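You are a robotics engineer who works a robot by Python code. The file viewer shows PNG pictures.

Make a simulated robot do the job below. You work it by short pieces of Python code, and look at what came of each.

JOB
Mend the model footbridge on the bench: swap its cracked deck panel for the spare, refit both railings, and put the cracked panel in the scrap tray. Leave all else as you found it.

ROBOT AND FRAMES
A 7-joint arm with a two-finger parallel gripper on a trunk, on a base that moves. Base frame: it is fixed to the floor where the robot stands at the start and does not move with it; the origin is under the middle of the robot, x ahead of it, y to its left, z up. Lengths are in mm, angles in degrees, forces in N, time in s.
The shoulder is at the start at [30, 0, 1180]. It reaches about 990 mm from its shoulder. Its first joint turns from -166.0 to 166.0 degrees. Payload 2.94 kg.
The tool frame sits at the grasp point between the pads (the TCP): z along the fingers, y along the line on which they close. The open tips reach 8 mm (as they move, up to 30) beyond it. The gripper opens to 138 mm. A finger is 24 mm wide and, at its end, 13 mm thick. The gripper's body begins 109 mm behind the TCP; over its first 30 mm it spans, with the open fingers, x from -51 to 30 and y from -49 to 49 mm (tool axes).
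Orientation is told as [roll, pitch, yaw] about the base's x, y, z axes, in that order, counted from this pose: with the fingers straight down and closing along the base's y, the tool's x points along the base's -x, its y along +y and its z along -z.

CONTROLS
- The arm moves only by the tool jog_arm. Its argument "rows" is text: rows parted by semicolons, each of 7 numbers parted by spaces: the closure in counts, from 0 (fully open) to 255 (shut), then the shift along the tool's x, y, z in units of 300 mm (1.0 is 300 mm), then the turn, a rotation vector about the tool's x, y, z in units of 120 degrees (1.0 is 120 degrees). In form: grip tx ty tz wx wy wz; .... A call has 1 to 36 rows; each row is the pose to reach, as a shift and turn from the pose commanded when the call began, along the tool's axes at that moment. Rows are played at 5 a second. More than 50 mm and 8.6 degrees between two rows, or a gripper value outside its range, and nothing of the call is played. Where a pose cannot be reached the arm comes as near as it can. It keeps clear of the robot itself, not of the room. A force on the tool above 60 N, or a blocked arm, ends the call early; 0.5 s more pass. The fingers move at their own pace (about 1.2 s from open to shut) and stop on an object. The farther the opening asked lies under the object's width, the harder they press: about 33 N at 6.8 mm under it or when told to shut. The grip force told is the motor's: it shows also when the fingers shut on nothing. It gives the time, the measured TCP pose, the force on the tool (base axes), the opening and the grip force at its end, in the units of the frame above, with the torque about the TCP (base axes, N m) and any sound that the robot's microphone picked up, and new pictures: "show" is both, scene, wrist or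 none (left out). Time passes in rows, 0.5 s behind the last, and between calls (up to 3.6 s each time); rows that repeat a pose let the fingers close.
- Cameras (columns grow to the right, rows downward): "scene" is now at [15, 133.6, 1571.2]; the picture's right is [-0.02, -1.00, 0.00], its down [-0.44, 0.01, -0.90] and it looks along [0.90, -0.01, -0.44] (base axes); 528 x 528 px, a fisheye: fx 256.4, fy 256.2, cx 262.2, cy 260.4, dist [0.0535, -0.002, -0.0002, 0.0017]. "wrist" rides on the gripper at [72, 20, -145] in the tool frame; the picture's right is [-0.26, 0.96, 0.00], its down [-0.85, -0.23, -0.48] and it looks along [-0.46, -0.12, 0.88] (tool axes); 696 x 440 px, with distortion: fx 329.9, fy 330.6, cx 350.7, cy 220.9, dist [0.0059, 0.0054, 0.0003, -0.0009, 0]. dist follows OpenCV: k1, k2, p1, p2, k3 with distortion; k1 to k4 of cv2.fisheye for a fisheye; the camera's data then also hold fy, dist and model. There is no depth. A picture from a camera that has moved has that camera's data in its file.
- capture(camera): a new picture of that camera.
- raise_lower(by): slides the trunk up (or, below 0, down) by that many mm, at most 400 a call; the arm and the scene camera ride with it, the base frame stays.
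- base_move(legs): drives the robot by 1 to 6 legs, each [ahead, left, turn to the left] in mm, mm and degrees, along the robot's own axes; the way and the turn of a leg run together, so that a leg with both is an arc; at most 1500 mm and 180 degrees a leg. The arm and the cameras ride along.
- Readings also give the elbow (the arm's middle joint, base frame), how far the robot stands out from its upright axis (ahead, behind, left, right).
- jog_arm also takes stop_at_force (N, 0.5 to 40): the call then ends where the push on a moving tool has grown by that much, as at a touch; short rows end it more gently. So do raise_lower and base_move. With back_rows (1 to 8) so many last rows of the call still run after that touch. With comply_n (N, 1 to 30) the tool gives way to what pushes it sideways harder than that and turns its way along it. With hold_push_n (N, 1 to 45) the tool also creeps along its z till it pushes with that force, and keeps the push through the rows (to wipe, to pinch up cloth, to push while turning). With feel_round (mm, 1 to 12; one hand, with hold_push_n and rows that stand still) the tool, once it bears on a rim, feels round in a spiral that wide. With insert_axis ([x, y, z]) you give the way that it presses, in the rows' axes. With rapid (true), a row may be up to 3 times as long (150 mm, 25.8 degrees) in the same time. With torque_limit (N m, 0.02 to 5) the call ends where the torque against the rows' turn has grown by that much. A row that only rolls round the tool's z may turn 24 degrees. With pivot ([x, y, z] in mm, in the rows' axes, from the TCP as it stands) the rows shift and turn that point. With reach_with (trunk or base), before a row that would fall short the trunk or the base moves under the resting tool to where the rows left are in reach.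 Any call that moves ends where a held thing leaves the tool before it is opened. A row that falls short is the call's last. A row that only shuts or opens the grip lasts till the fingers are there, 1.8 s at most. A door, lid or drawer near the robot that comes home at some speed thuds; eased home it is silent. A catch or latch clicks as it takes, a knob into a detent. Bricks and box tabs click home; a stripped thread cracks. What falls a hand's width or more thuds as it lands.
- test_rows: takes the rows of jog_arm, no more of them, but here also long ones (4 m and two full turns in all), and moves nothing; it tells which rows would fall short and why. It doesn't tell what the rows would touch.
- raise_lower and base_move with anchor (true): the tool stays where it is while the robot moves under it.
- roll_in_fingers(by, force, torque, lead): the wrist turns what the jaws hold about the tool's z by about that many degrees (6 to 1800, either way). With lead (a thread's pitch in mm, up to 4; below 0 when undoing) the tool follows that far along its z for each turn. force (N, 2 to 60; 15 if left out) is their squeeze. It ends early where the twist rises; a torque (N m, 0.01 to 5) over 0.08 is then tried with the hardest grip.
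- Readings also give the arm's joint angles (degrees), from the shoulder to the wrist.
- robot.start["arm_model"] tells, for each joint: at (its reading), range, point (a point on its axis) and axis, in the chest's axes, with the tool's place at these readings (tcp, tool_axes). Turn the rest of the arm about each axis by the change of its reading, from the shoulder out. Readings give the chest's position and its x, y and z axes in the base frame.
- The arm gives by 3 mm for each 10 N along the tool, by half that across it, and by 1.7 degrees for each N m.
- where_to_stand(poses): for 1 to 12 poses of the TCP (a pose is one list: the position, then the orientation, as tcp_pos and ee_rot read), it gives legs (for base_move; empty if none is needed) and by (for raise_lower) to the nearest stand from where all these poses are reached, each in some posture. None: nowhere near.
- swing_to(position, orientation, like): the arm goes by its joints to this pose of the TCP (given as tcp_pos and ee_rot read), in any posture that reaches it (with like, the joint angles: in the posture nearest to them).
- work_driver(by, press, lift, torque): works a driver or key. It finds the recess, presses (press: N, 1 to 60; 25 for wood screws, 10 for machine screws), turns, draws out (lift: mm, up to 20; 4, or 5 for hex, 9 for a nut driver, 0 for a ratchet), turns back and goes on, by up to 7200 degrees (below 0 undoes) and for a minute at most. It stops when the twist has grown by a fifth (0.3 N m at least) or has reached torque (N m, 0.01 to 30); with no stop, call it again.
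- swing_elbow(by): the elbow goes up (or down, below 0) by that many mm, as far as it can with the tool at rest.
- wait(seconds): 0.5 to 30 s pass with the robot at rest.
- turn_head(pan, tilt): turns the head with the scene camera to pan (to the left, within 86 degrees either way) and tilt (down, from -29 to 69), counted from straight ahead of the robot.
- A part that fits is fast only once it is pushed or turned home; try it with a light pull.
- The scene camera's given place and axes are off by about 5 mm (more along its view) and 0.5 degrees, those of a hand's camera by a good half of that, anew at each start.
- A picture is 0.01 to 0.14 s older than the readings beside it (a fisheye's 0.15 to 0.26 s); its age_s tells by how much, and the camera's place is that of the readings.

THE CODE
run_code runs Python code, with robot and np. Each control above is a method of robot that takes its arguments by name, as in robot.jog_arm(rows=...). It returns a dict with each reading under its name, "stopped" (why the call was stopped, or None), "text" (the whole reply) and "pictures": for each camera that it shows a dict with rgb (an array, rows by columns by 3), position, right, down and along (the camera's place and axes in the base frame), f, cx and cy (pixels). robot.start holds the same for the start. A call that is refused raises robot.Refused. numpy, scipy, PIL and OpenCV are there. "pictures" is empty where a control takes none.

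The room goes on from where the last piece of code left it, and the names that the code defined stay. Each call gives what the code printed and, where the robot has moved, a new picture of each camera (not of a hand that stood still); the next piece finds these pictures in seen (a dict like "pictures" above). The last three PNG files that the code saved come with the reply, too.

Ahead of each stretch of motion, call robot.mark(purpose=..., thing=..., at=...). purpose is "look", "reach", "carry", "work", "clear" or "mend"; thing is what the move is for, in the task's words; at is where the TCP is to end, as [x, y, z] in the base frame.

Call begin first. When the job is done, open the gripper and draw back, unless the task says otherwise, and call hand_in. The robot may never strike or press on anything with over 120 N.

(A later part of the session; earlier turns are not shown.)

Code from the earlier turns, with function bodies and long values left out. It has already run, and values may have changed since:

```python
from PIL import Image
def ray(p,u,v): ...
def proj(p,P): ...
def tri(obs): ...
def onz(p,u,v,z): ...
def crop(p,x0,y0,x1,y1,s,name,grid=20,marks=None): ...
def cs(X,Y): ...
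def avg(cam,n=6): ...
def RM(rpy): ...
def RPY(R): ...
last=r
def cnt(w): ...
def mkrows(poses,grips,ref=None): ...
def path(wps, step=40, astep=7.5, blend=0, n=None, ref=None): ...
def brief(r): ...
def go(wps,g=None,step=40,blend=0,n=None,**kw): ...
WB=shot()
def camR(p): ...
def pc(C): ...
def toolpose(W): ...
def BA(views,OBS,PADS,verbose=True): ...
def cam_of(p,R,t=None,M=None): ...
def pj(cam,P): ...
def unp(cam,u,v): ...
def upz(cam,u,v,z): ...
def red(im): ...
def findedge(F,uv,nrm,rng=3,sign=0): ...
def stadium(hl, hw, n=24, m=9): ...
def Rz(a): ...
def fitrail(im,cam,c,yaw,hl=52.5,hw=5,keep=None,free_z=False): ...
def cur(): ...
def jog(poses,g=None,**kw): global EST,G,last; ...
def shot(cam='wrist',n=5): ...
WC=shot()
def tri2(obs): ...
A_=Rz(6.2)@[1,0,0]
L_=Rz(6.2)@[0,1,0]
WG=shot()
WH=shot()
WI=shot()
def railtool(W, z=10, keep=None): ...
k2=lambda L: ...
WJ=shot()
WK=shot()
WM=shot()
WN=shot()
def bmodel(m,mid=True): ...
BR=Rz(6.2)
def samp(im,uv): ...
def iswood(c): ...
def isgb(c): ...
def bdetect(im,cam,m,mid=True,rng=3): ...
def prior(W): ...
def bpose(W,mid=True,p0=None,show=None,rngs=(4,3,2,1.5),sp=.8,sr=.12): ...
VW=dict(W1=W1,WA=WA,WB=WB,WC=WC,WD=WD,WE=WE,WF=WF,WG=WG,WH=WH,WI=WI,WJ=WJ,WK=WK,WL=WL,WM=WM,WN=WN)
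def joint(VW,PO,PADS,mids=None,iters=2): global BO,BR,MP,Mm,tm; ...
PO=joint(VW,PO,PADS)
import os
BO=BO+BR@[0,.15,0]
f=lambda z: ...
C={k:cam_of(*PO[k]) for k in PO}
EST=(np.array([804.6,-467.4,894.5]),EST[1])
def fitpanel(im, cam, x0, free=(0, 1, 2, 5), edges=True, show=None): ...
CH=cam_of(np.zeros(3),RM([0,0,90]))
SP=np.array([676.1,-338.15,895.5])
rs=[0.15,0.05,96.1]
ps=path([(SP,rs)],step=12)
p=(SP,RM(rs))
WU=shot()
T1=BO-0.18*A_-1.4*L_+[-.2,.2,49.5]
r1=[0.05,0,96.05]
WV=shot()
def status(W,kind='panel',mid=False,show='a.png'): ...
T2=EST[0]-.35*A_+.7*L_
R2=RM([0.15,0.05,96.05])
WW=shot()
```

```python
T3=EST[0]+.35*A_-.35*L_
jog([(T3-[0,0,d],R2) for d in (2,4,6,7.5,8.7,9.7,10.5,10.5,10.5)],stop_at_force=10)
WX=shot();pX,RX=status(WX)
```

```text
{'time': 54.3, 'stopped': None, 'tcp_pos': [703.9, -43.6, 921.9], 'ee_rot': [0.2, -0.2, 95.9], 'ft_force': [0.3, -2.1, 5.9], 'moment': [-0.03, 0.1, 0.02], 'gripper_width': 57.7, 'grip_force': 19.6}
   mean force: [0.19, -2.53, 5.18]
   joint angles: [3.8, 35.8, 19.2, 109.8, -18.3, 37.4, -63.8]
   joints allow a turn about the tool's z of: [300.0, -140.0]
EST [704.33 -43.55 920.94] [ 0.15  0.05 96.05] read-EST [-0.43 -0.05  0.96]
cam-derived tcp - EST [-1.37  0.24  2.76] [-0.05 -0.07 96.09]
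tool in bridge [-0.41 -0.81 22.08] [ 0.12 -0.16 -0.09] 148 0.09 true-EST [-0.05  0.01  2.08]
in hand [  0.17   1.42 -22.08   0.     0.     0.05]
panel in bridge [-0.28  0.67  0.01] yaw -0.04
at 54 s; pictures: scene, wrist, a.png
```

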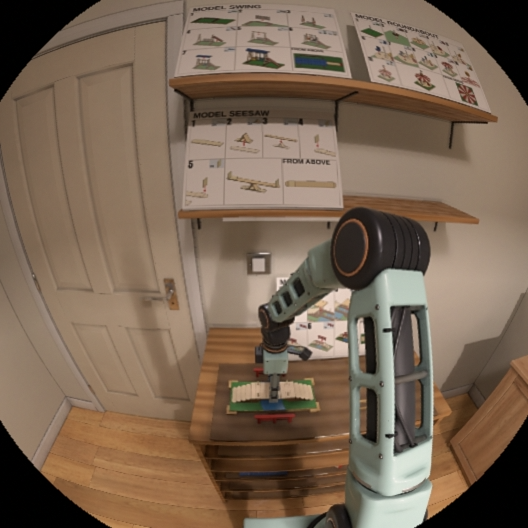

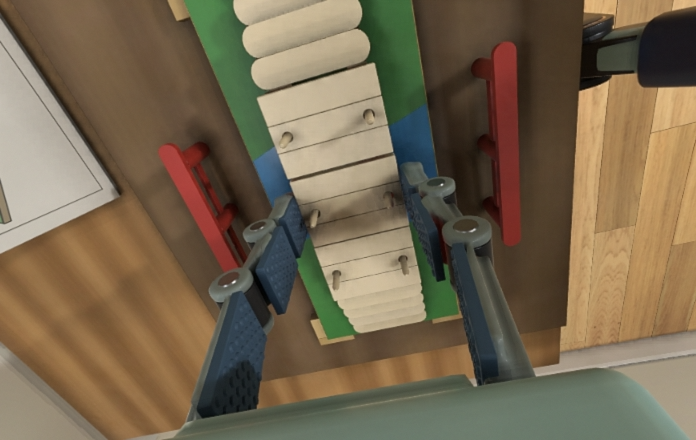

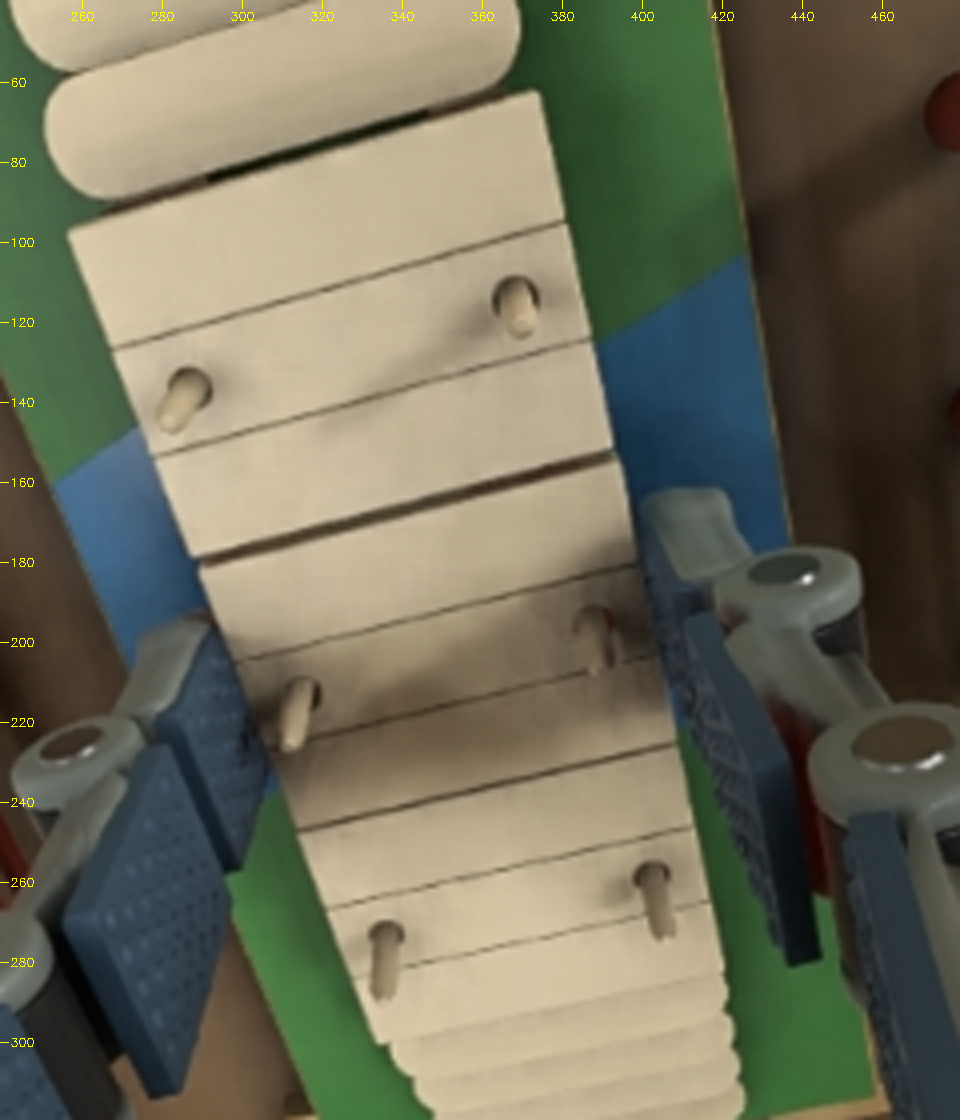

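```python
robot.mark(purpose='clear',thing='spare deck panel',at=list(EST[0]+[0,0,36]))
p0=EST[0].copy()
jog([(p0+[0,0,d],R2) for d in (1,1.5,2,9,24,38)],[cnt(62)]+[cnt(68)]*5)
WY=shot();pY,RY=status(WY,mid=True,kind=None)
CY=cam_of(pY,RY);print('spare',BR.T@(fitpanel(WY['rgb'],CY,[*BO,0,0,6.2])[0][:3]-BO))
for W,c in ((WY,CY),(WN,C['WN']),(WM,C['WM'])):
    print('near',fitrail(W['rgb'],c,[615.8,-52.5,894.8],6.,51.8,5.2,keep=lambda L:(L[:,0]<0)|(np.abs(L[:,1])>52))[:2])
print('far',fitrail(WM['rgb'],C['WM'],[790.4,-32.5,894.8],6.,51.8,5.2,keep=lambda L:(L[:,0]>0)|(np.abs(L[:,1])>52))[:2])
print('near',fitrail(WH['rgb'],C['WH'],[615.8,-52.5,894.8],6.,51.8,5.2,keep=lambda L:(L[:,0]>0)|(np.abs(L[:,1])>52))[:2])
for k,W in (('WC',WC),('WI',WI),('WB',WB)):
    c0=BO+(21.1 if k=='WI' else -21.1)*A_+[0,0,36.3]
    x=fitrail(W['rgb'],C[k],c0,6.2,51.8,5.2,keep=lambda L:((L[:,0]>0)&(L[:,1]<-20))|(np.abs(L[:,1])>50))[0];print('seated',k,BR.T@(np.r_[x[:2],c0[2]]-BO),x[2:])
for k in ('WD','WE','WF','WJ','WK'): print(k,BR.T@(PO[k][0]-BO),RPY(PO[k][1]))
k2=lambda L:((L[:,1]<-25)&((L[:,0]>0)|(L[:,1]<-53)))|((L[:,1]>35)&(L[:,0]>0))
for k in ('WD','WE','WF','WG','WJ','WK','WL'): print(k,railtool(VW[k],z=9.3,keep=k2)[:2])
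```

```text
{'time': 56.8, 'stopped': None, 'tcp_pos': [701.7, -44.3, 960.5], 'ee_rot': [-0.1, -0.1, 95.9], 'ft_force': [-0.6, -0.4, 0.6], 'moment': [-0.01, 0.01, 0.04], 'gripper_width': 68.0, 'grip_force': 0.1}
   joint angles: [5.4, 31.4, 21.1, 109.5, -16.2, 41.8, -65.4]
   joints allow a turn about the tool's z of: [300.0, -140.0]
EST [704.33 -43.55 958.94] [ 0.15  0.05 96.05] read-EST [-2.63 -0.75  1.56]
cam-derived tcp - EST [-1.78 -0.07  0.92] [-0.18  0.   96.2 ]
tool in bridge [-0.75 -0.91 59.56] [ 0.02 -0.22 -0.07] 194 0.11 true-EST [-0.36 -0.11  1.56]
spare [-0.27  0.51  0.2 ]
near (array([616.28, -53.13,   5.99,  51.79,   5.21]), np.float64(0.06255217757651031))
near (array([615.62, -50.6 ,   5.91,  54.34,   5.19]), np.float64(0.10394727768317433))
near (array([615.52, -52.71,   5.96,  51.96,   5.17]), np.float64(0.06463372153258978))
far (array([790.52, -32.33,   6.01,  51.88,   5.31]), np.float64(0.07802720835667595))
near (array([616.12, -52.83,   5.93,  51.87,   5.33]), np.float64(0.0937276542225982))
seated WC [-21.12  -0.25  36.29] [ 6.05 52.    5.37]
seated WI [21.05 -0.26 36.31] [ 6.02 51.85  5.4 ]
seated WB [-20.99  -0.13  36.29] [ 6.15 51.97  5.25]
WD [-21.43  -0.79  45.38] [ 0.18  0.1  95.86]
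WE [-21.49  -0.48  53.05] [ 0.12  0.05 95.94]
WF [-21.11  -1.41  79.38] [ 0.11 -0.03 95.83]
WJ [21.24 -1.11 45.65] [ 0.18  0.03 95.93]
WK [20.81 -0.55 78.85] [ 0.18  0.03 95.91]
WD (array([-0.01,  0.88,  0.02, 52.17,  5.49]), np.float64(0.08353676935999992))
WE (array([-0.03,  0.9 ,  0.02, 52.14,  5.51]), np.float64(0.07912782374434515))
WF (array([-0.11,  0.97,  0.04, 52.11,  5.6 ]), np.float64(0.05405323322927606))
WG (array([-0.07,  1.2 ,  0.07, 51.93,  5.5 ]), np.float64(0.06654533069475155))
WJ (array([-0.15,  1.12,  0.16, 51.9 ,  5.62]), np.float64(0.08368573908105643))
WK (array([-0.08,  1.1 ,  0.13, 52.  ,  5.52]), np.float64(0.08398929049690425))
WL (array([-0.07,  1.13,  0.1 , 51.93,  5.48]), np.float64(0.08701298692028955))
at 57 s; pictures: scene, wrist, a.png
```

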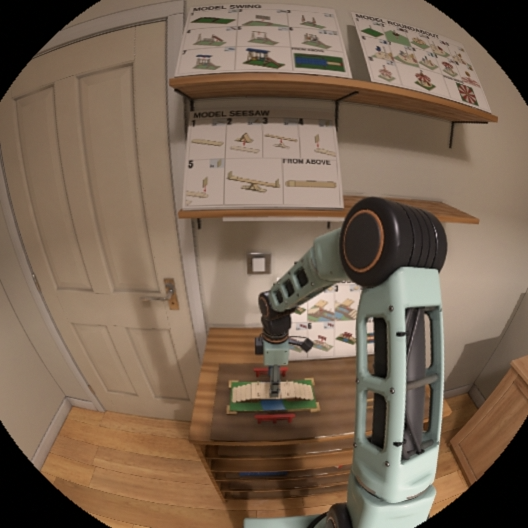

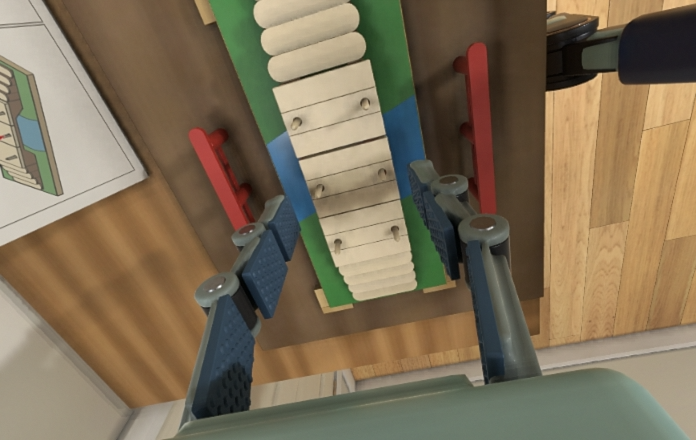

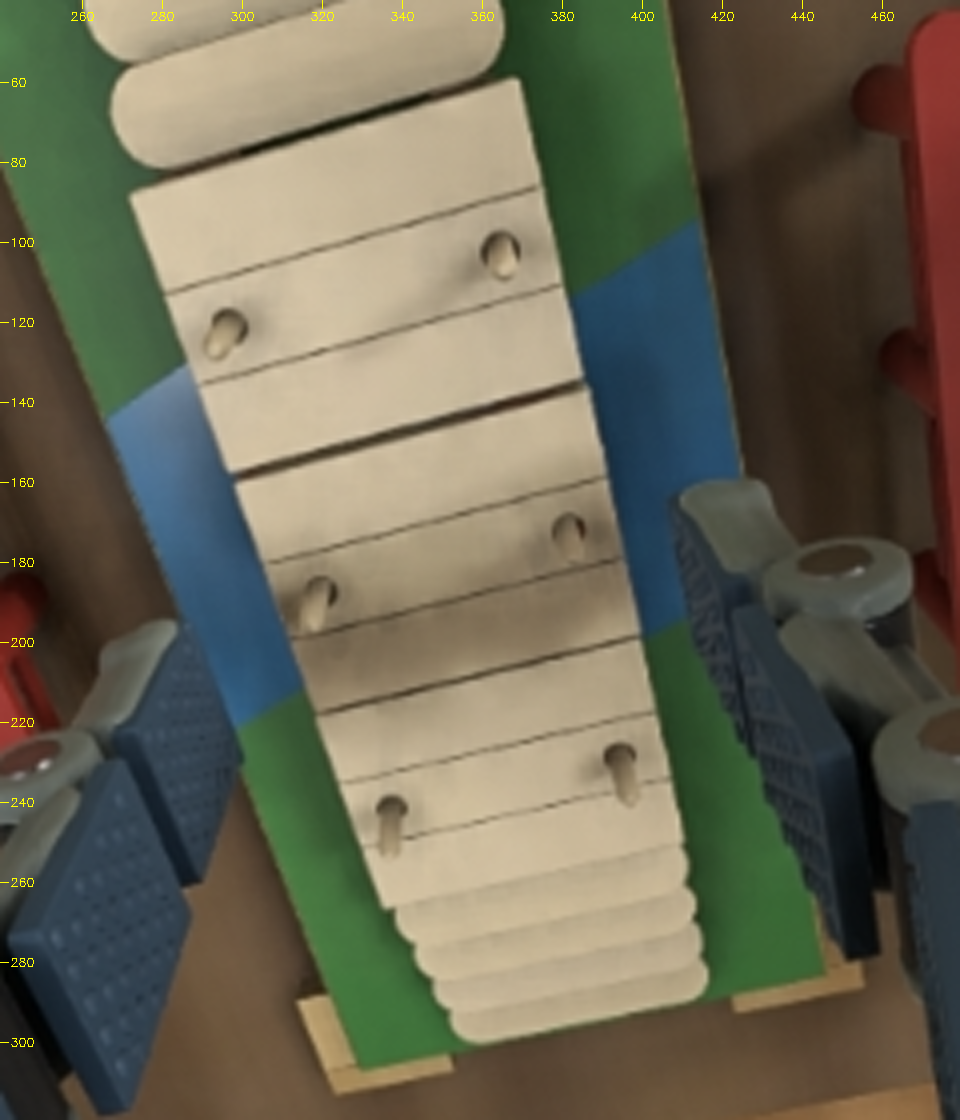

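```python
PF2=np.array([790.6,-33.2,903.6]);rf=[0.1,0.05,95.95]
robot.mark(purpose='reach',thing='far railing',at=list(PF2))
go([(np.r_[PF2[:2],960],rf),(np.r_[PF2[:2],925],rf),(PF2,rf)],g=cnt(28),step=22,blend=16)
WZ=shot();pZ,RZ=status(WZ,mid=True,kind=None);print(pZ)
print(railtool(WZ,z=9.3)[:2])
```

```text
{'time': 58.7, 'stopped': None, 'tcp_pos': [788.9, -32.4, 903.9], 'ee_rot': [-0.1, -0.1, 95.9], 'ft_force': [0.3, 0.2, -0.1], 'moment': [-0.01, 0.02, -0.01], 'gripper_width': 27.7, 'grip_force': 0.1}
   joint angles: [2.7, 47.4, 18.4, 90.5, -19.0, 45.1, -66.8]
   joints allow a turn about the tool's z of: [290.0, -130.0]
EST [790.6 -33.2 903.6] [ 0.1   0.05 95.95] read-EST [-1.7  0.8  0.3]
cam-derived tcp - EST [-0.94  1.42  1.23] [-0.1  -0.08 96.03]
tool in bridge [85.84  1.14  2.84] [ 0.   -0.24 -0.21] 138 0.14 true-EST [-0.78  0.9   0.15]
[789.82 -32.3  903.75]
(array([ 1.14, -0.26, -0.15, 51.78,  5.36]), np.float64(0.08155172243163743))
at 59 s; pictures: scene, wrist, a.png
```

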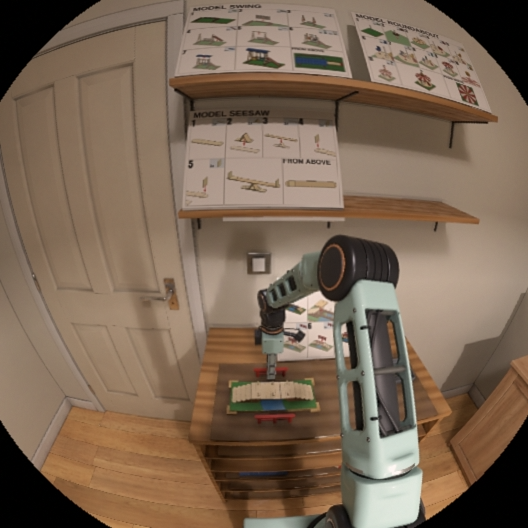

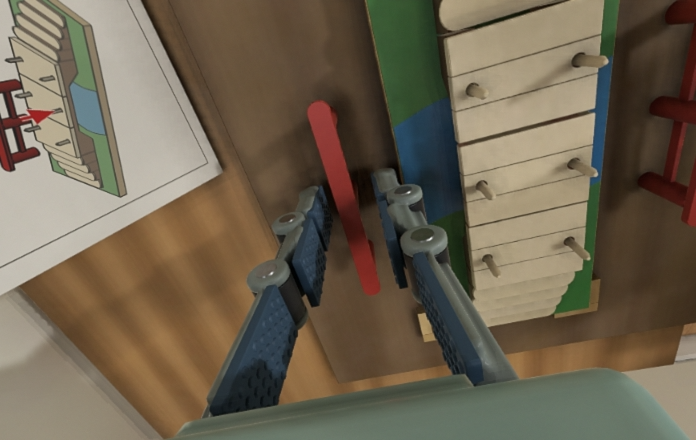

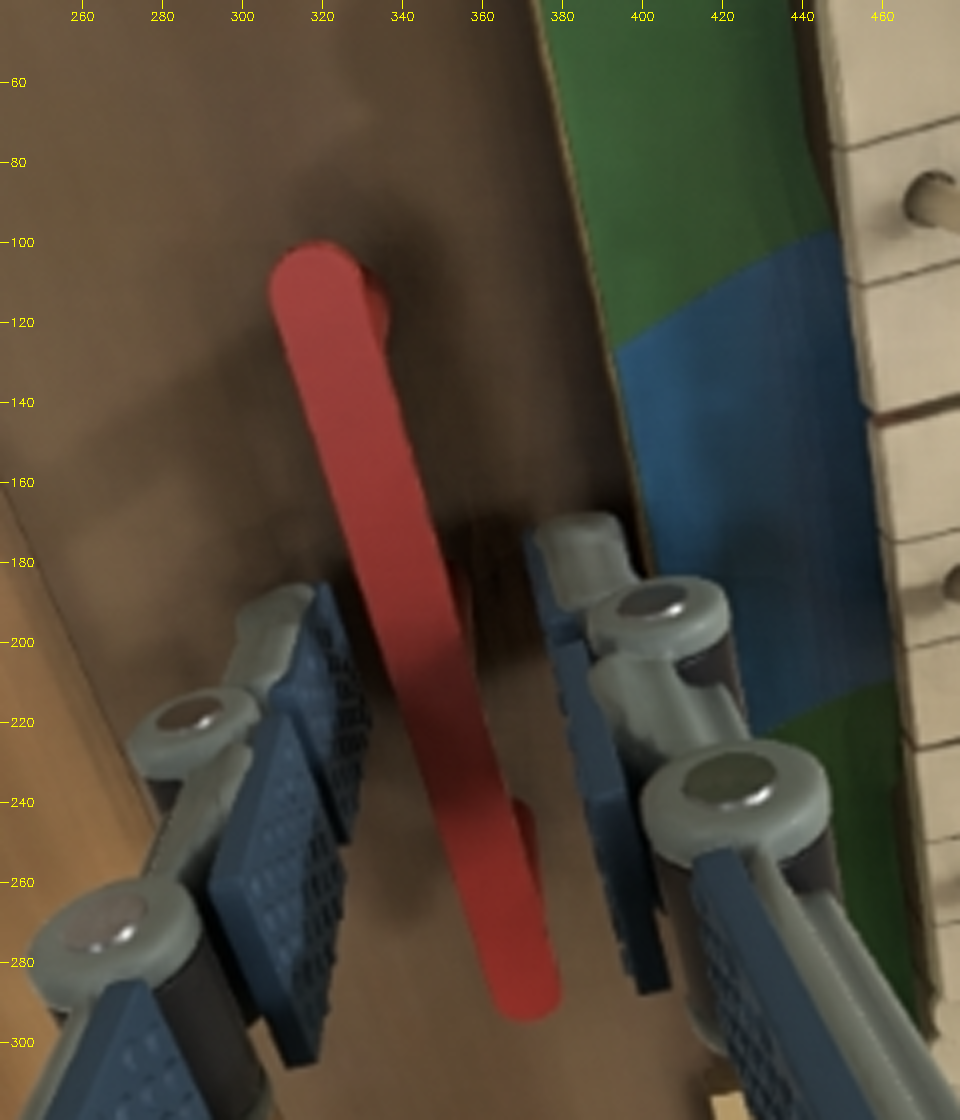

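```python
PF2=PF2+1.0*A_;p=(PF2,RM(rf))
jog([p,p,p,p],[cnt(20),cnt(13),255,255])
X1=shot();print(railtool(X1,z=9.3,keep=k2)[:2])
assert 8.5<last['gripper_width']<11
xh=railtool(X1,z=9.3,keep=k2)[0]
robot.mark(purpose='carry',thing='far railing',at=list(BO+21.1*A_+[0,0,45.6]))
T4=BO+(21.1-xh[0])*A_+(0-xh[1])*L_+[0.1,0,66.5];r4=[0.15,0.1,96.1]
go([(np.r_[PF2[:2],978],rf),(np.r_[T4[:2],980],r4),(T4,r4)],step=24,blend=12)
def rstat(W,row,show='a.png'):
    p,R=status(W,mid=True,kind=None,show=show)
    x=railtool(W,z=9.3,keep=k2)[0];Rh=R@RM([0,0,90]).T;print('in hand',x)
    for l in(-44.2,0,44.2):
        c=p+Rh@(np.array([x[0],x[1],-45.6])+Rz(x[2])@[0,l,0]);print('  post foot - dowel',BR.T@(c-BO)-[row*21.1,l,0])
    return p,R
X2=shot();p2,R2_=rstat(X2,1)
print('reference');_=rstat(WJ,1,'b.png');_=rstat(WK,1,'b.png');os.remove('b.png')
```

```text
{'time': 60.3, 'stopped': None, 'tcp_pos': [790.2, -31.7, 903.6], 'ee_rot': [-0.1, -0.1, 95.9], 'ft_force': [0.3, -1.0, 0.7], 'moment': [0.0, -0.01, 0.02], 'gripper_width': 9.6, 'grip_force': 33.3}
   mean force: [0.18, -0.2, -0.14]
   joint angles: [2.7, 47.5, 18.4, 90.3, -19.1, 45.2, -66.9]
   joints allow a turn about the tool's z of: [290.0, -130.0]
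EST [791.59 -33.09 903.6 ] [ 0.1   0.05 95.95] read-EST [-1.39  1.39  0.  ]
cam-derived tcp - EST [-0.88  0.75  0.6 ] [-0.14 -0.12 96.06]
(array([-0.03,  0.32,  0.02, 51.94,  5.52]), np.float64(0.08842269096059885))
{'time': 62.4, 'stopped': None, 'tcp_pos': [723.5, -39.9, 967.8], 'ee_rot': [-0.1, -0.1, 95.9], 'ft_force': [0.0, 0.5, 0.1], 'moment': [0.01, 0.0, -0.01], 'gripper_width': 9.6, 'grip_force': 32.6}
   joint angles: [5.3, 33.1, 21.2, 104.8, -16.2, 44.9, -66.2]
   joints allow a turn about the tool's z of: [300.0, -140.0]
EST [725.75 -40.72 967.44] [ 0.15  0.1  96.1 ] read-EST [-2.25  0.82  0.36]
cam-derived tcp - EST [-1.56  0.74 -0.11] [-0.14 -0.06 96.1 ]
tool in bridge [20.51  0.44 66.91] [-0.01 -0.18 -0.11] 147 0.11 true-EST [-0.79  0.68  0.4 ]
in hand [-0.19  0.69  0.02 52.32  5.72]
  post foot - dowel [-0.83  1.27 21.17]
  post foot - dowel [-0.76  1.27 21.31]
  post foot - dowel [-0.7   1.27 21.45]
reference
tool in bridge [21.19 -1.16 45.74] [ 0.13 -0.03 -0.25] 139 0.08 true-EST [  0.06  -0.83 -20.76]
in hand [-0.15  1.12  0.16 51.9   5.62]
  post foot - dowel [-0.21 -0.01  0.12]
  post foot - dowel [-0.15 -0.01  0.14]
  post foot - dowel [-0.08 -0.01  0.17]
tool in bridge [20.79 -0.71 78.93] [ 0.16 -0.07 -0.31] 143 0.1 true-EST [-0.37 -0.43 12.42]
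in hand [-0.08  1.1   0.13 52.    5.52]
  post foot - dowel [-0.63  0.44 33.27]
  post foot - dowel [-0.49  0.44 33.33]
  post foot - dowel [-0.36  0.44 33.39]
at 62 s; pictures: scene, wrist, a.png
```

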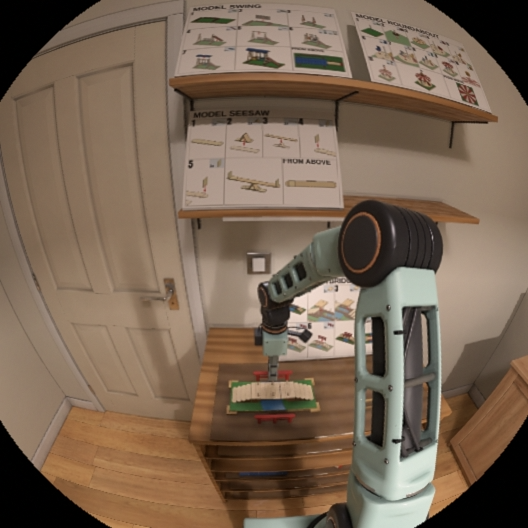

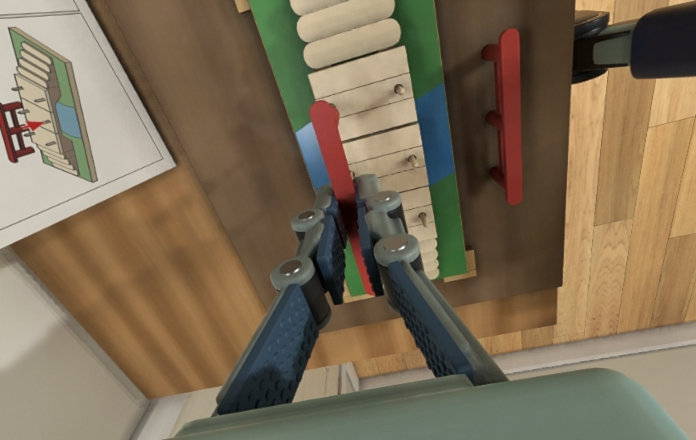

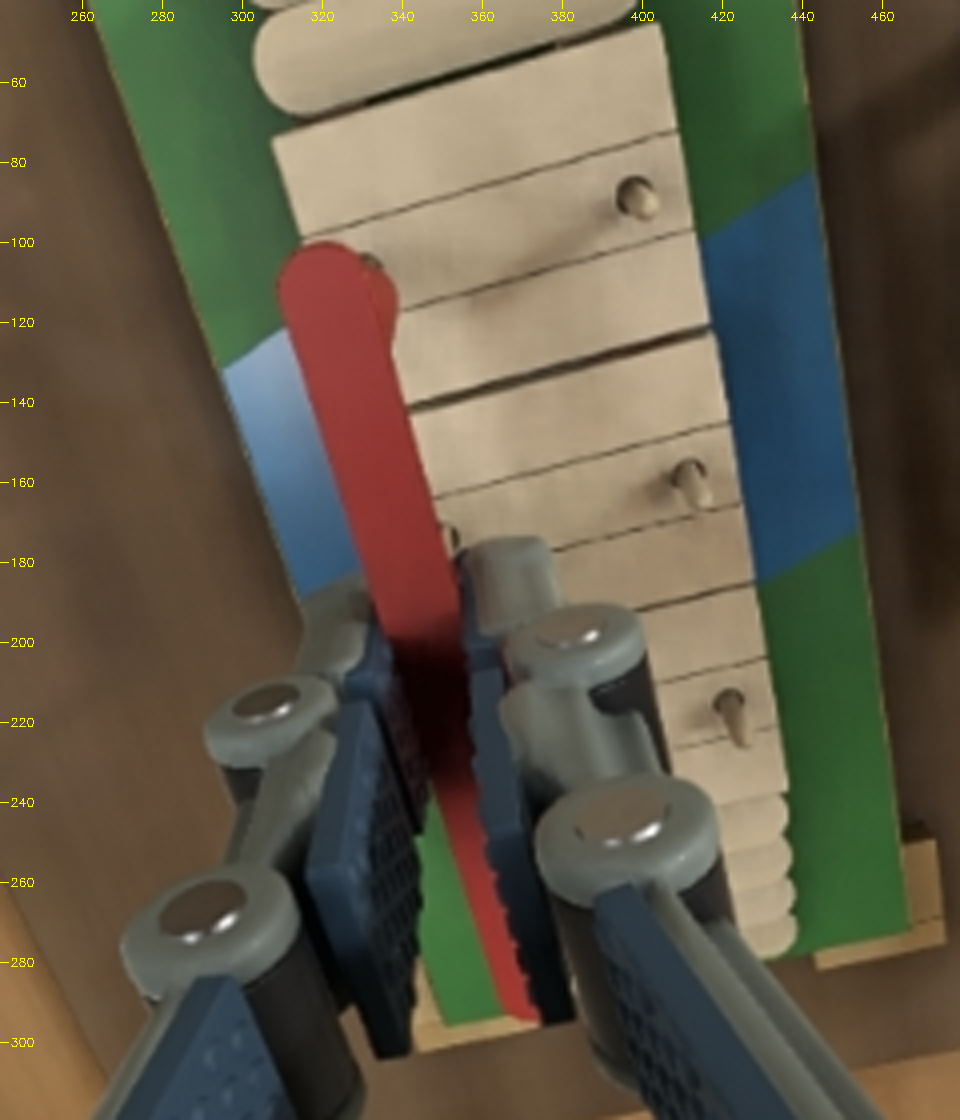

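```python
T5=EST[0]+.55*A_-.8*L_;R5=RM([0.2,0.15,96.1])
jog([(T5-[0,0,d],R5) for d in (1.5,3.5,5,6.5,8,10,12.5,15)],stop_at_force=4)
X3=shot();_=rstat(X3,1)
```

```text
{'time': 64.3, 'stopped': None, 'tcp_pos': [724.8, -42.0, 951.9], 'ee_rot': [0.0, -0.1, 96.0], 'ft_force': [-0.3, 0.4, -0.1], 'moment': [0.03, 0.0, 0.04], 'gripper_width': 9.6, 'grip_force': 32.5}
   joint angles: [4.9, 34.7, 20.6, 105.1, -16.9, 43.2, -65.8]
   joints allow a turn about the tool's z of: [300.0, -140.0]
EST [726.38 -41.46 952.44] [ 0.2   0.15 96.1 ] read-EST [-1.58 -0.54 -0.54]
cam-derived tcp - EST [-2.63  0.81  0.4 ] [-0.11 -0.08 96.13]
tool in bridge [21.1  -0.7  52.26] [ 0.08 -0.22 -0.09] 150 0.12 true-EST [-0.71  0.35  0.76]
in hand [-0.05  0.16  0.02 52.06  5.56]
  post foot - dowel [-0.16 -0.36  6.49]
  post foot - dowel [-0.1  -0.36  6.67]
  post foot - dowel [-0.05 -0.36  6.84]
at 64 s; pictures: scene, wrist, a.png
```

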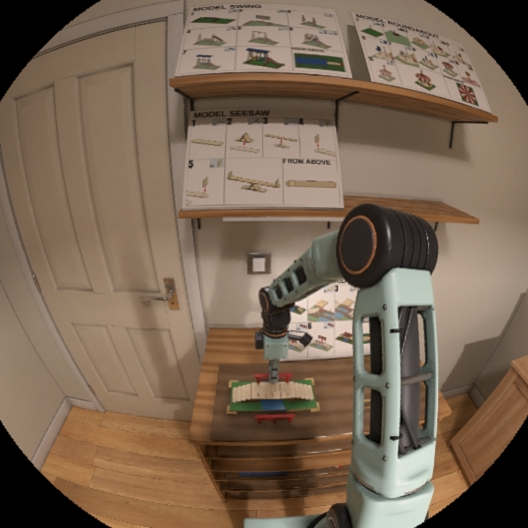

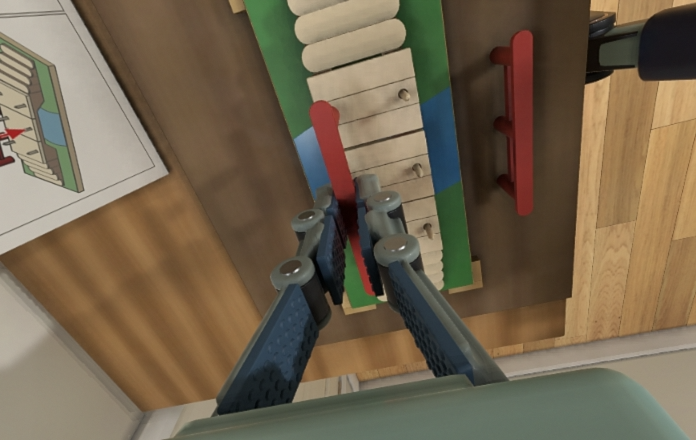

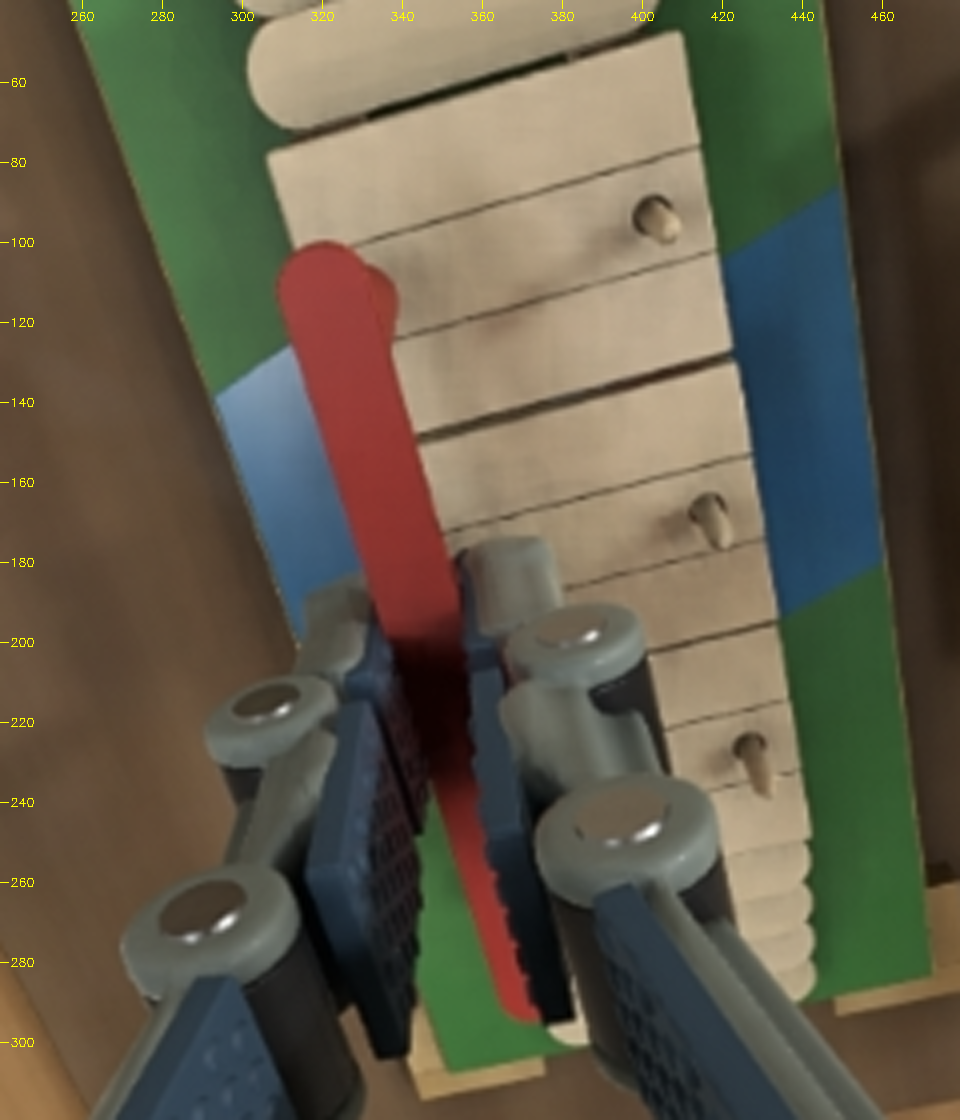

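```python
robot.mark(purpose='work',thing='far railing',at=list(BO+21.1*A_+[0,0,45.3]))
T6=EST[0]+.2*L_
jog([(T6-[0,0,d],R5) for d in (2,4,5.7,7,8.2,9.3,9.8,9.8,9.8)],stop_at_force=16)
X4=shot();_=rstat(X4,1)
```

```text
{'time': 66.3, 'stopped': None, 'tcp_pos': [726.4, -41.2, 945.4], 'ee_rot': [0.0, -0.1, 96.0], 'ft_force': [-3.4, 0.0, 5.0], 'moment': [-0.01, 0.07, 0.0], 'gripper_width': 9.6, 'grip_force': 32.9}
   mean force: [-1.97, 0.26, 5.47]
   joint angles: [4.7, 35.7, 20.3, 104.8, -17.3, 42.5, -65.6]
   joints allow a turn about the tool's z of: [300.0, -140.0]
EST [726.36 -41.26 942.64] [ 0.2   0.15 96.1 ] read-EST [0.04 0.06 2.76]
cam-derived tcp - EST [-0.39  0.06  3.71] [-0.03 -0.03 96.13]
tool in bridge [21.74 -0.43 45.15] [ 0.07 -0.2  -0.05] 148 0.14 true-EST [-0.08  0.49  3.44]
in hand [-0.09  0.18  0.03 52.01  5.6 ]
  post foot - dowel [ 0.5  -0.08 -0.61]
  post foot - dowel [ 0.51 -0.09 -0.45]
  post foot - dowel [ 0.53 -0.09 -0.29]
at 66 s; pictures: scene, wrist, a.png
```

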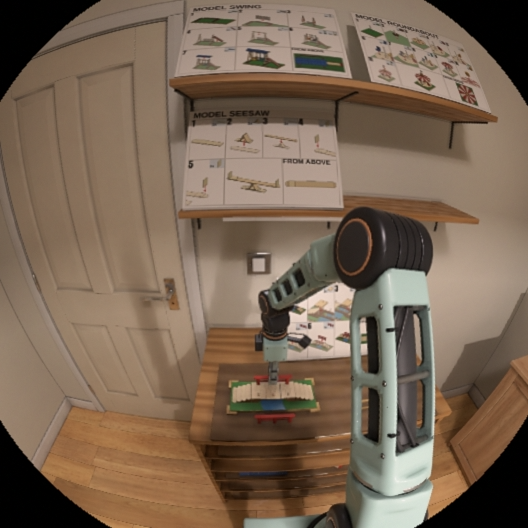

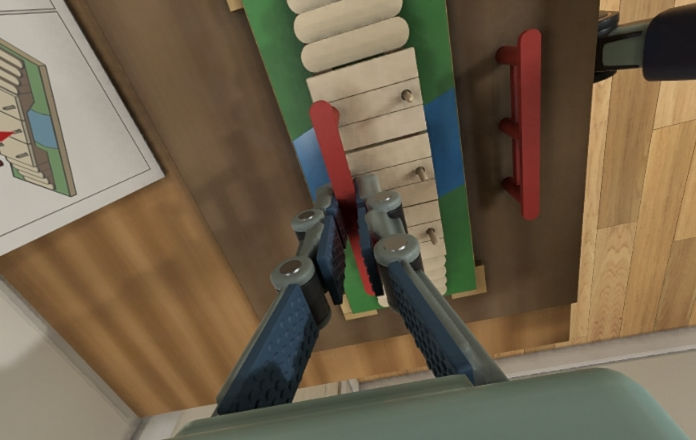

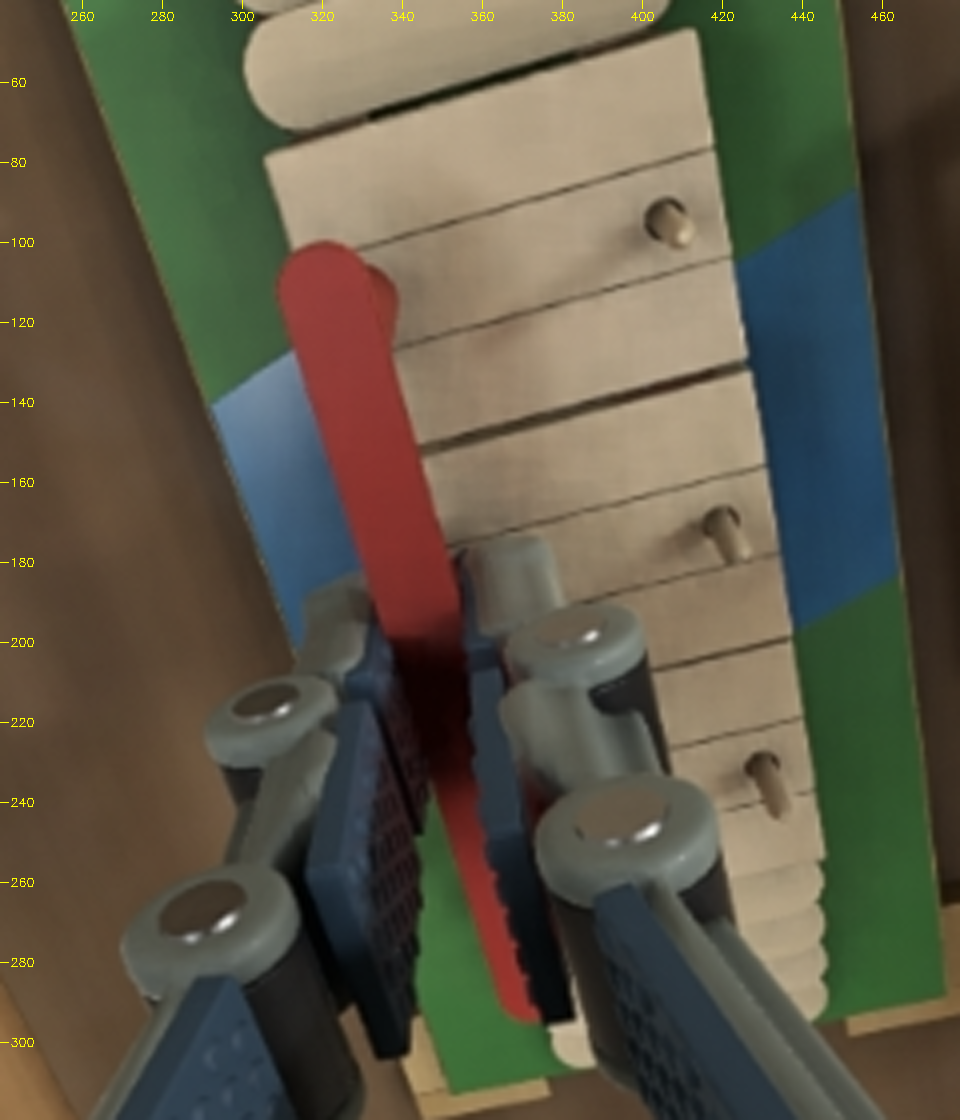

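```python
p0=EST[0]-.4*A_
robot.mark(purpose='clear',thing='far railing',at=list(p0+[0,0,42]))
jog([(p0+[0,0,d],R5) for d in (1.5,2.5,3,10,26,42)],[cnt(12),cnt(20)]+[cnt(28)]*4)
X5=shot();_=status(X5,mid=True,kind=None,show='b.png')
PN2=np.array([616.9,-53.6,903.4]);rn=[0.15,0.12,96.0]
robot.mark(purpose='reach',thing='near railing',at=list(PN2))
go([(np.r_[(PN2+20*A_)[:2],984],rn),(np.r_[PN2[:2],950],rn),(np.r_[PN2[:2],925],rn),(PN2,rn)],step=26,blend=14)
X6=shot();p6,R6=status(X6,mid=True,kind=None,show='b.png');print(p6)
print(railtool(X6,z=9.3)[:2])
c6=cam_of(p6,R6)
for W,c in((WG,C['WG']),(X6,c6)):
    x=fitrail(W['rgb'],c,BO+21.1*A_+[0,0,36.3],6.2,51.8,5.2,keep=lambda L:(L[:,0]>0)|(L[:,1]>54))[0];print('far seated',BR.T@(np.r_[x[:2],BO[2]]-BO),x[2:])
crop(WG,10,110,290,420,2.4,'c1.png');crop(X6,10,110,290,420,2.4,'c2.png')
Image.fromarray(np.hstack([np.array(Image.open('c1.png')),np.array(Image.open('c2.png'))])).save('c.png');os.remove('c1.png');os.remove('c2.png')
```

```text
{'time': 68.3, 'stopped': None, 'tcp_pos': [724.5, -40.9, 984.5], 'ee_rot': [0.0, -0.1, 96.0], 'ft_force': [0.7, 0.2, -0.3], 'moment': [0.0, -0.02, 0.0], 'gripper_width': 27.7, 'grip_force': 0.1}
   joint angles: [5.9, 31.5, 21.9, 104.1, -15.3, 47.2, -67.0]
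   joints allow a turn about the tool's z of: [300.0, -140.0]
EST [725.96 -41.3  984.64] [ 0.2   0.15 96.1 ] read-EST [-1.46  0.4  -0.14]
cam-derived tcp - EST [-1.37  0.97  0.34] [-0.08 -0.04 96.21]
tool in bridge [21.08  0.09 84.38] [ 0.07 -0.24 -0.04] 155 0.12 true-EST [-0.38  0.98  0.67]
{'time': 70.3, 'stopped': None, 'tcp_pos': [614.2, -53.0, 902.9], 'ee_rot': [0.1, -0.1, 96.2], 'ft_force': [0.0, 0.6, -0.3], 'moment': [-0.02, -0.01, 0.02], 'gripper_width': 27.7, 'grip_force': 0.1}
   joint angles: [1.5, 29.6, 18.0, 127.3, -20.4, 25.8, -57.8]
   joints allow a turn about the tool's z of: [310.0, -150.0]
EST [616.9 -53.6 903.4] [ 0.15  0.12 96.  ] read-EST [-2.7  0.6 -0.5]
cam-derived tcp - EST [-2.98  2.1  -0.06] [-0.03 -0.02 96.17]
tool in bridge [-90.61   0.51   1.98] [ 0.   -0.29  0.06] 98 0.11 true-EST [-2.44  1.65 -0.46]
[614.46 -51.95 902.94]
(array([ 2.1 , -0.59, -0.17, 52.13,  5.32]), np.float64(0.09587468606606292))
far seated [21.4   0.02  0.01] [ 6.17 51.9   5.14]
far seated [21.82 -0.39  0.01] [ 6.02 52.    5.07]
at 70 s; pictures: scene, wrist, b.png, c.png
```

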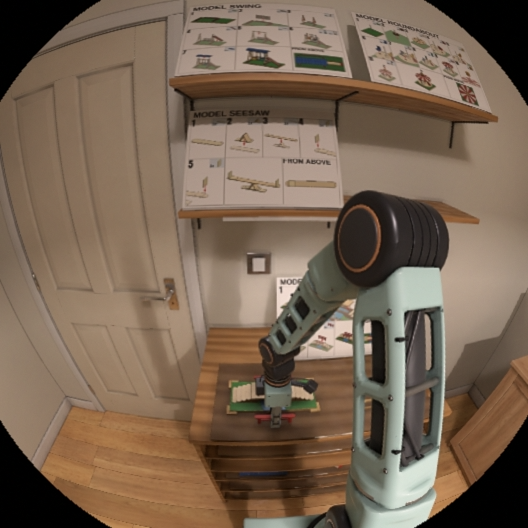

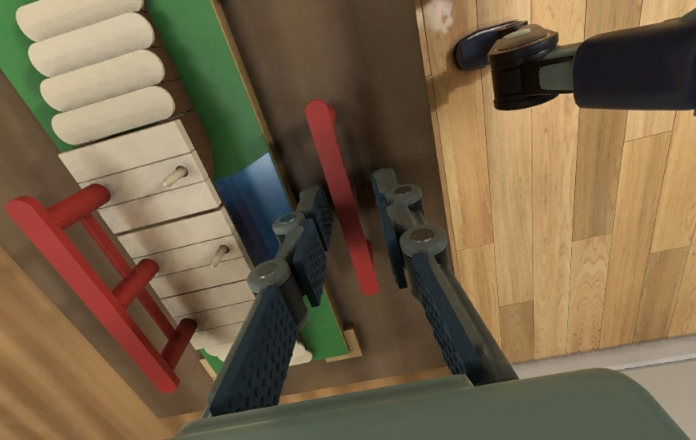

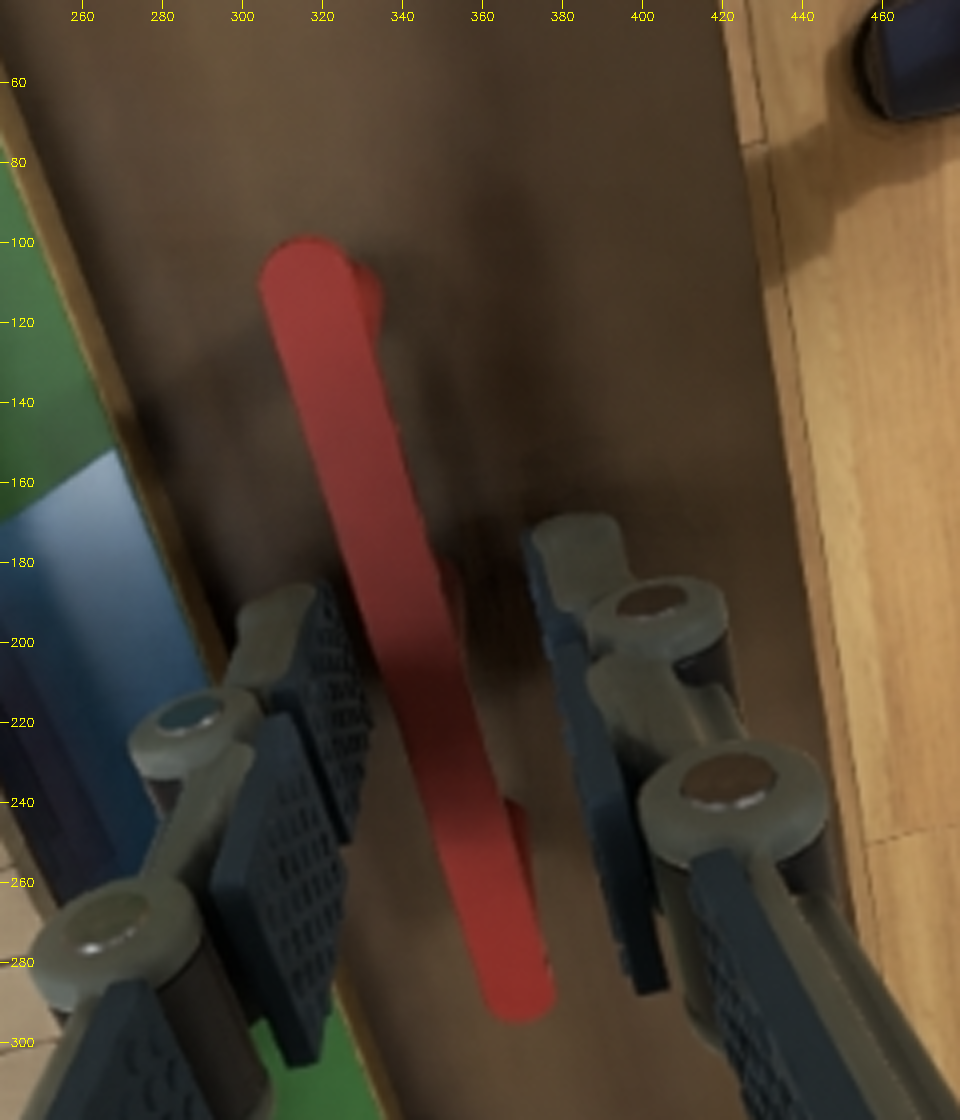

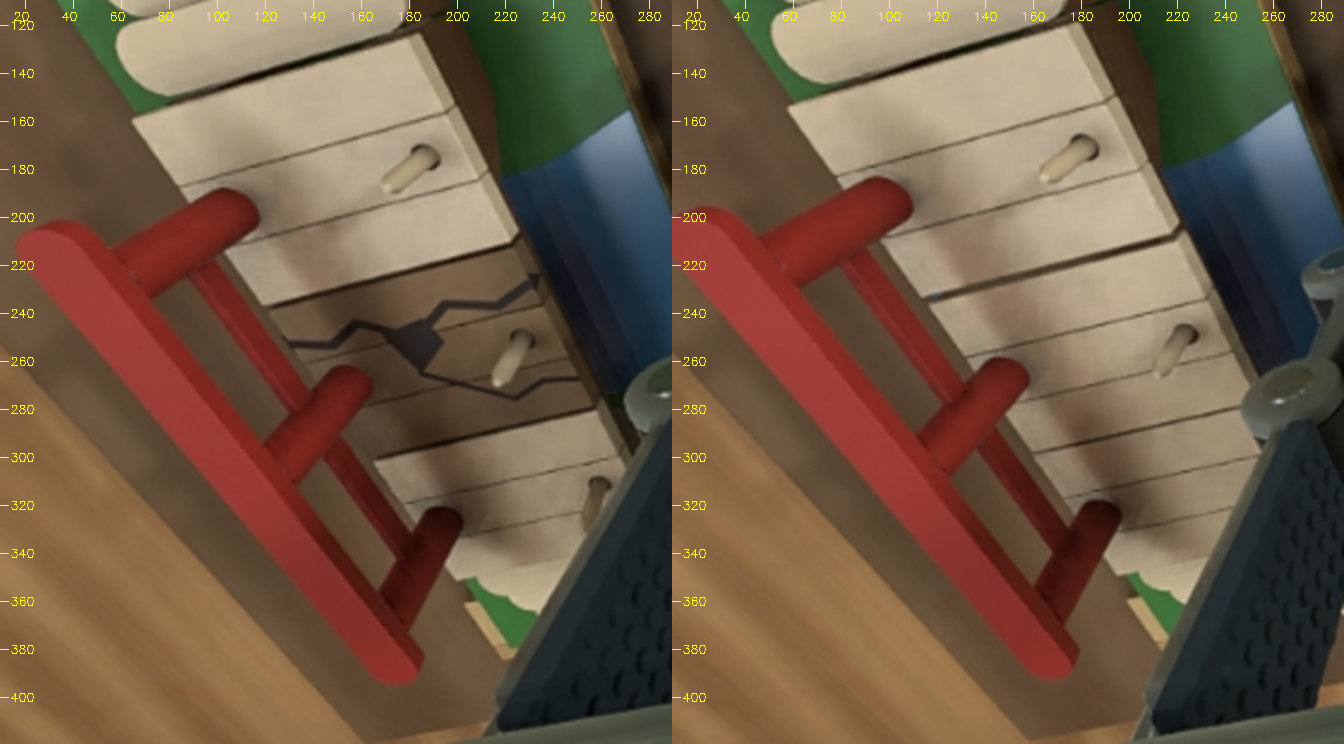

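```python
PN2=PN2+1.9*A_-.7*L_+[0,0,.8];rn=[0.2,0.15,95.9];p=(PN2,RM(rn))
jog([p,p,p,p],[cnt(24),cnt(14),255,255])
X7=shot();xh=railtool(X7,z=9.3,keep=k2)[0];print(xh);p7,R7=status(X7,mid=True,kind=None,show='b.png')
assert 8.5<last['gripper_width']<11 and abs(xh[1])<2
robot.mark(purpose='carry',thing='near railing',at=list(BO-21.1*A_+[0,0,45.6]))
T7=BO+(-21.1-xh[0])*A_+(0-xh[1])*L_+[0.6,-0.6,66];r7=[0.25,0.15,96.05]
go([(np.r_[PN2[:2],978],rn),(np.r_[T7[:2],980],r7),(T7,r7)],step=24,blend=12)
X8=shot();_=rstat(X8,-1);os.remove('b.png')
```

```text
{'time': 71.6, 'stopped': None, 'tcp_pos': [617.3, -54.4, 903.0], 'ee_rot': [0.1, -0.1, 96.2], 'ft_force': [0.1, -0.6, 0.1], 'moment': [0.02, -0.01, -0.01], 'gripper_width': 9.6, 'grip_force': 33.1}
   mean force: [-0.07, 0.06, -0.02]
   joint angles: [1.9, 29.8, 18.1, 127.0, -20.3, 26.0, -58.2]
   joints allow a turn about the tool's z of: [310.0, -150.0]
EST [618.86 -54.09 904.2 ] [ 0.2   0.15 95.9 ] read-EST [-1.56 -0.31 -1.2 ]
cam-derived tcp - EST [-2.5   0.61 -0.31] [-0.    0.01 96.16]
[ 0.05  1.16  0.04 51.99  5.49]
tool in bridge [-88.04  -1.3    2.48] [-0.01 -0.23  0.02] 96 0.1 true-EST [-1.65  0.62 -0.75]
{'time': 73.7, 'stopped': None, 'tcp_pos': [683.5, -48.8, 965.3], 'ee_rot': [0.1, -0.1, 96.2], 'ft_force': [0.1, -0.1, -0.3], 'moment': [0.0, -0.06, 0.01], 'gripper_width': 9.6, 'grip_force': 32.9}
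   joint angles: [6.5, 28.4, 22.3, 113.5, -15.8, 41.0, -65.2]
   joints allow a turn about the tool's z of: [300.0, -140.0]
EST [684.3  -46.73 966.94] [ 0.25  0.15 96.05] read-EST [-0.8  -2.07 -1.64]
cam-derived tcp - EST [-2.29 -1.3   0.07] [ 0.06 -0.02 96.15]
tool in bridge [-21.74  -2.18  66.31] [ 0.09 -0.08 -0.01] 61 0.1 true-EST [-1.06 -0.46  0.31]
in hand [-0.05  0.99  0.04 52.1   5.62]
  post foot - dowel [-0.73 -1.13 20.64]
  post foot - dowel [-0.76 -1.13 20.71]
  post foot - dowel [-0.79 -1.13 20.77]
at 74 s; pictures: scene, wrist, a.png
```

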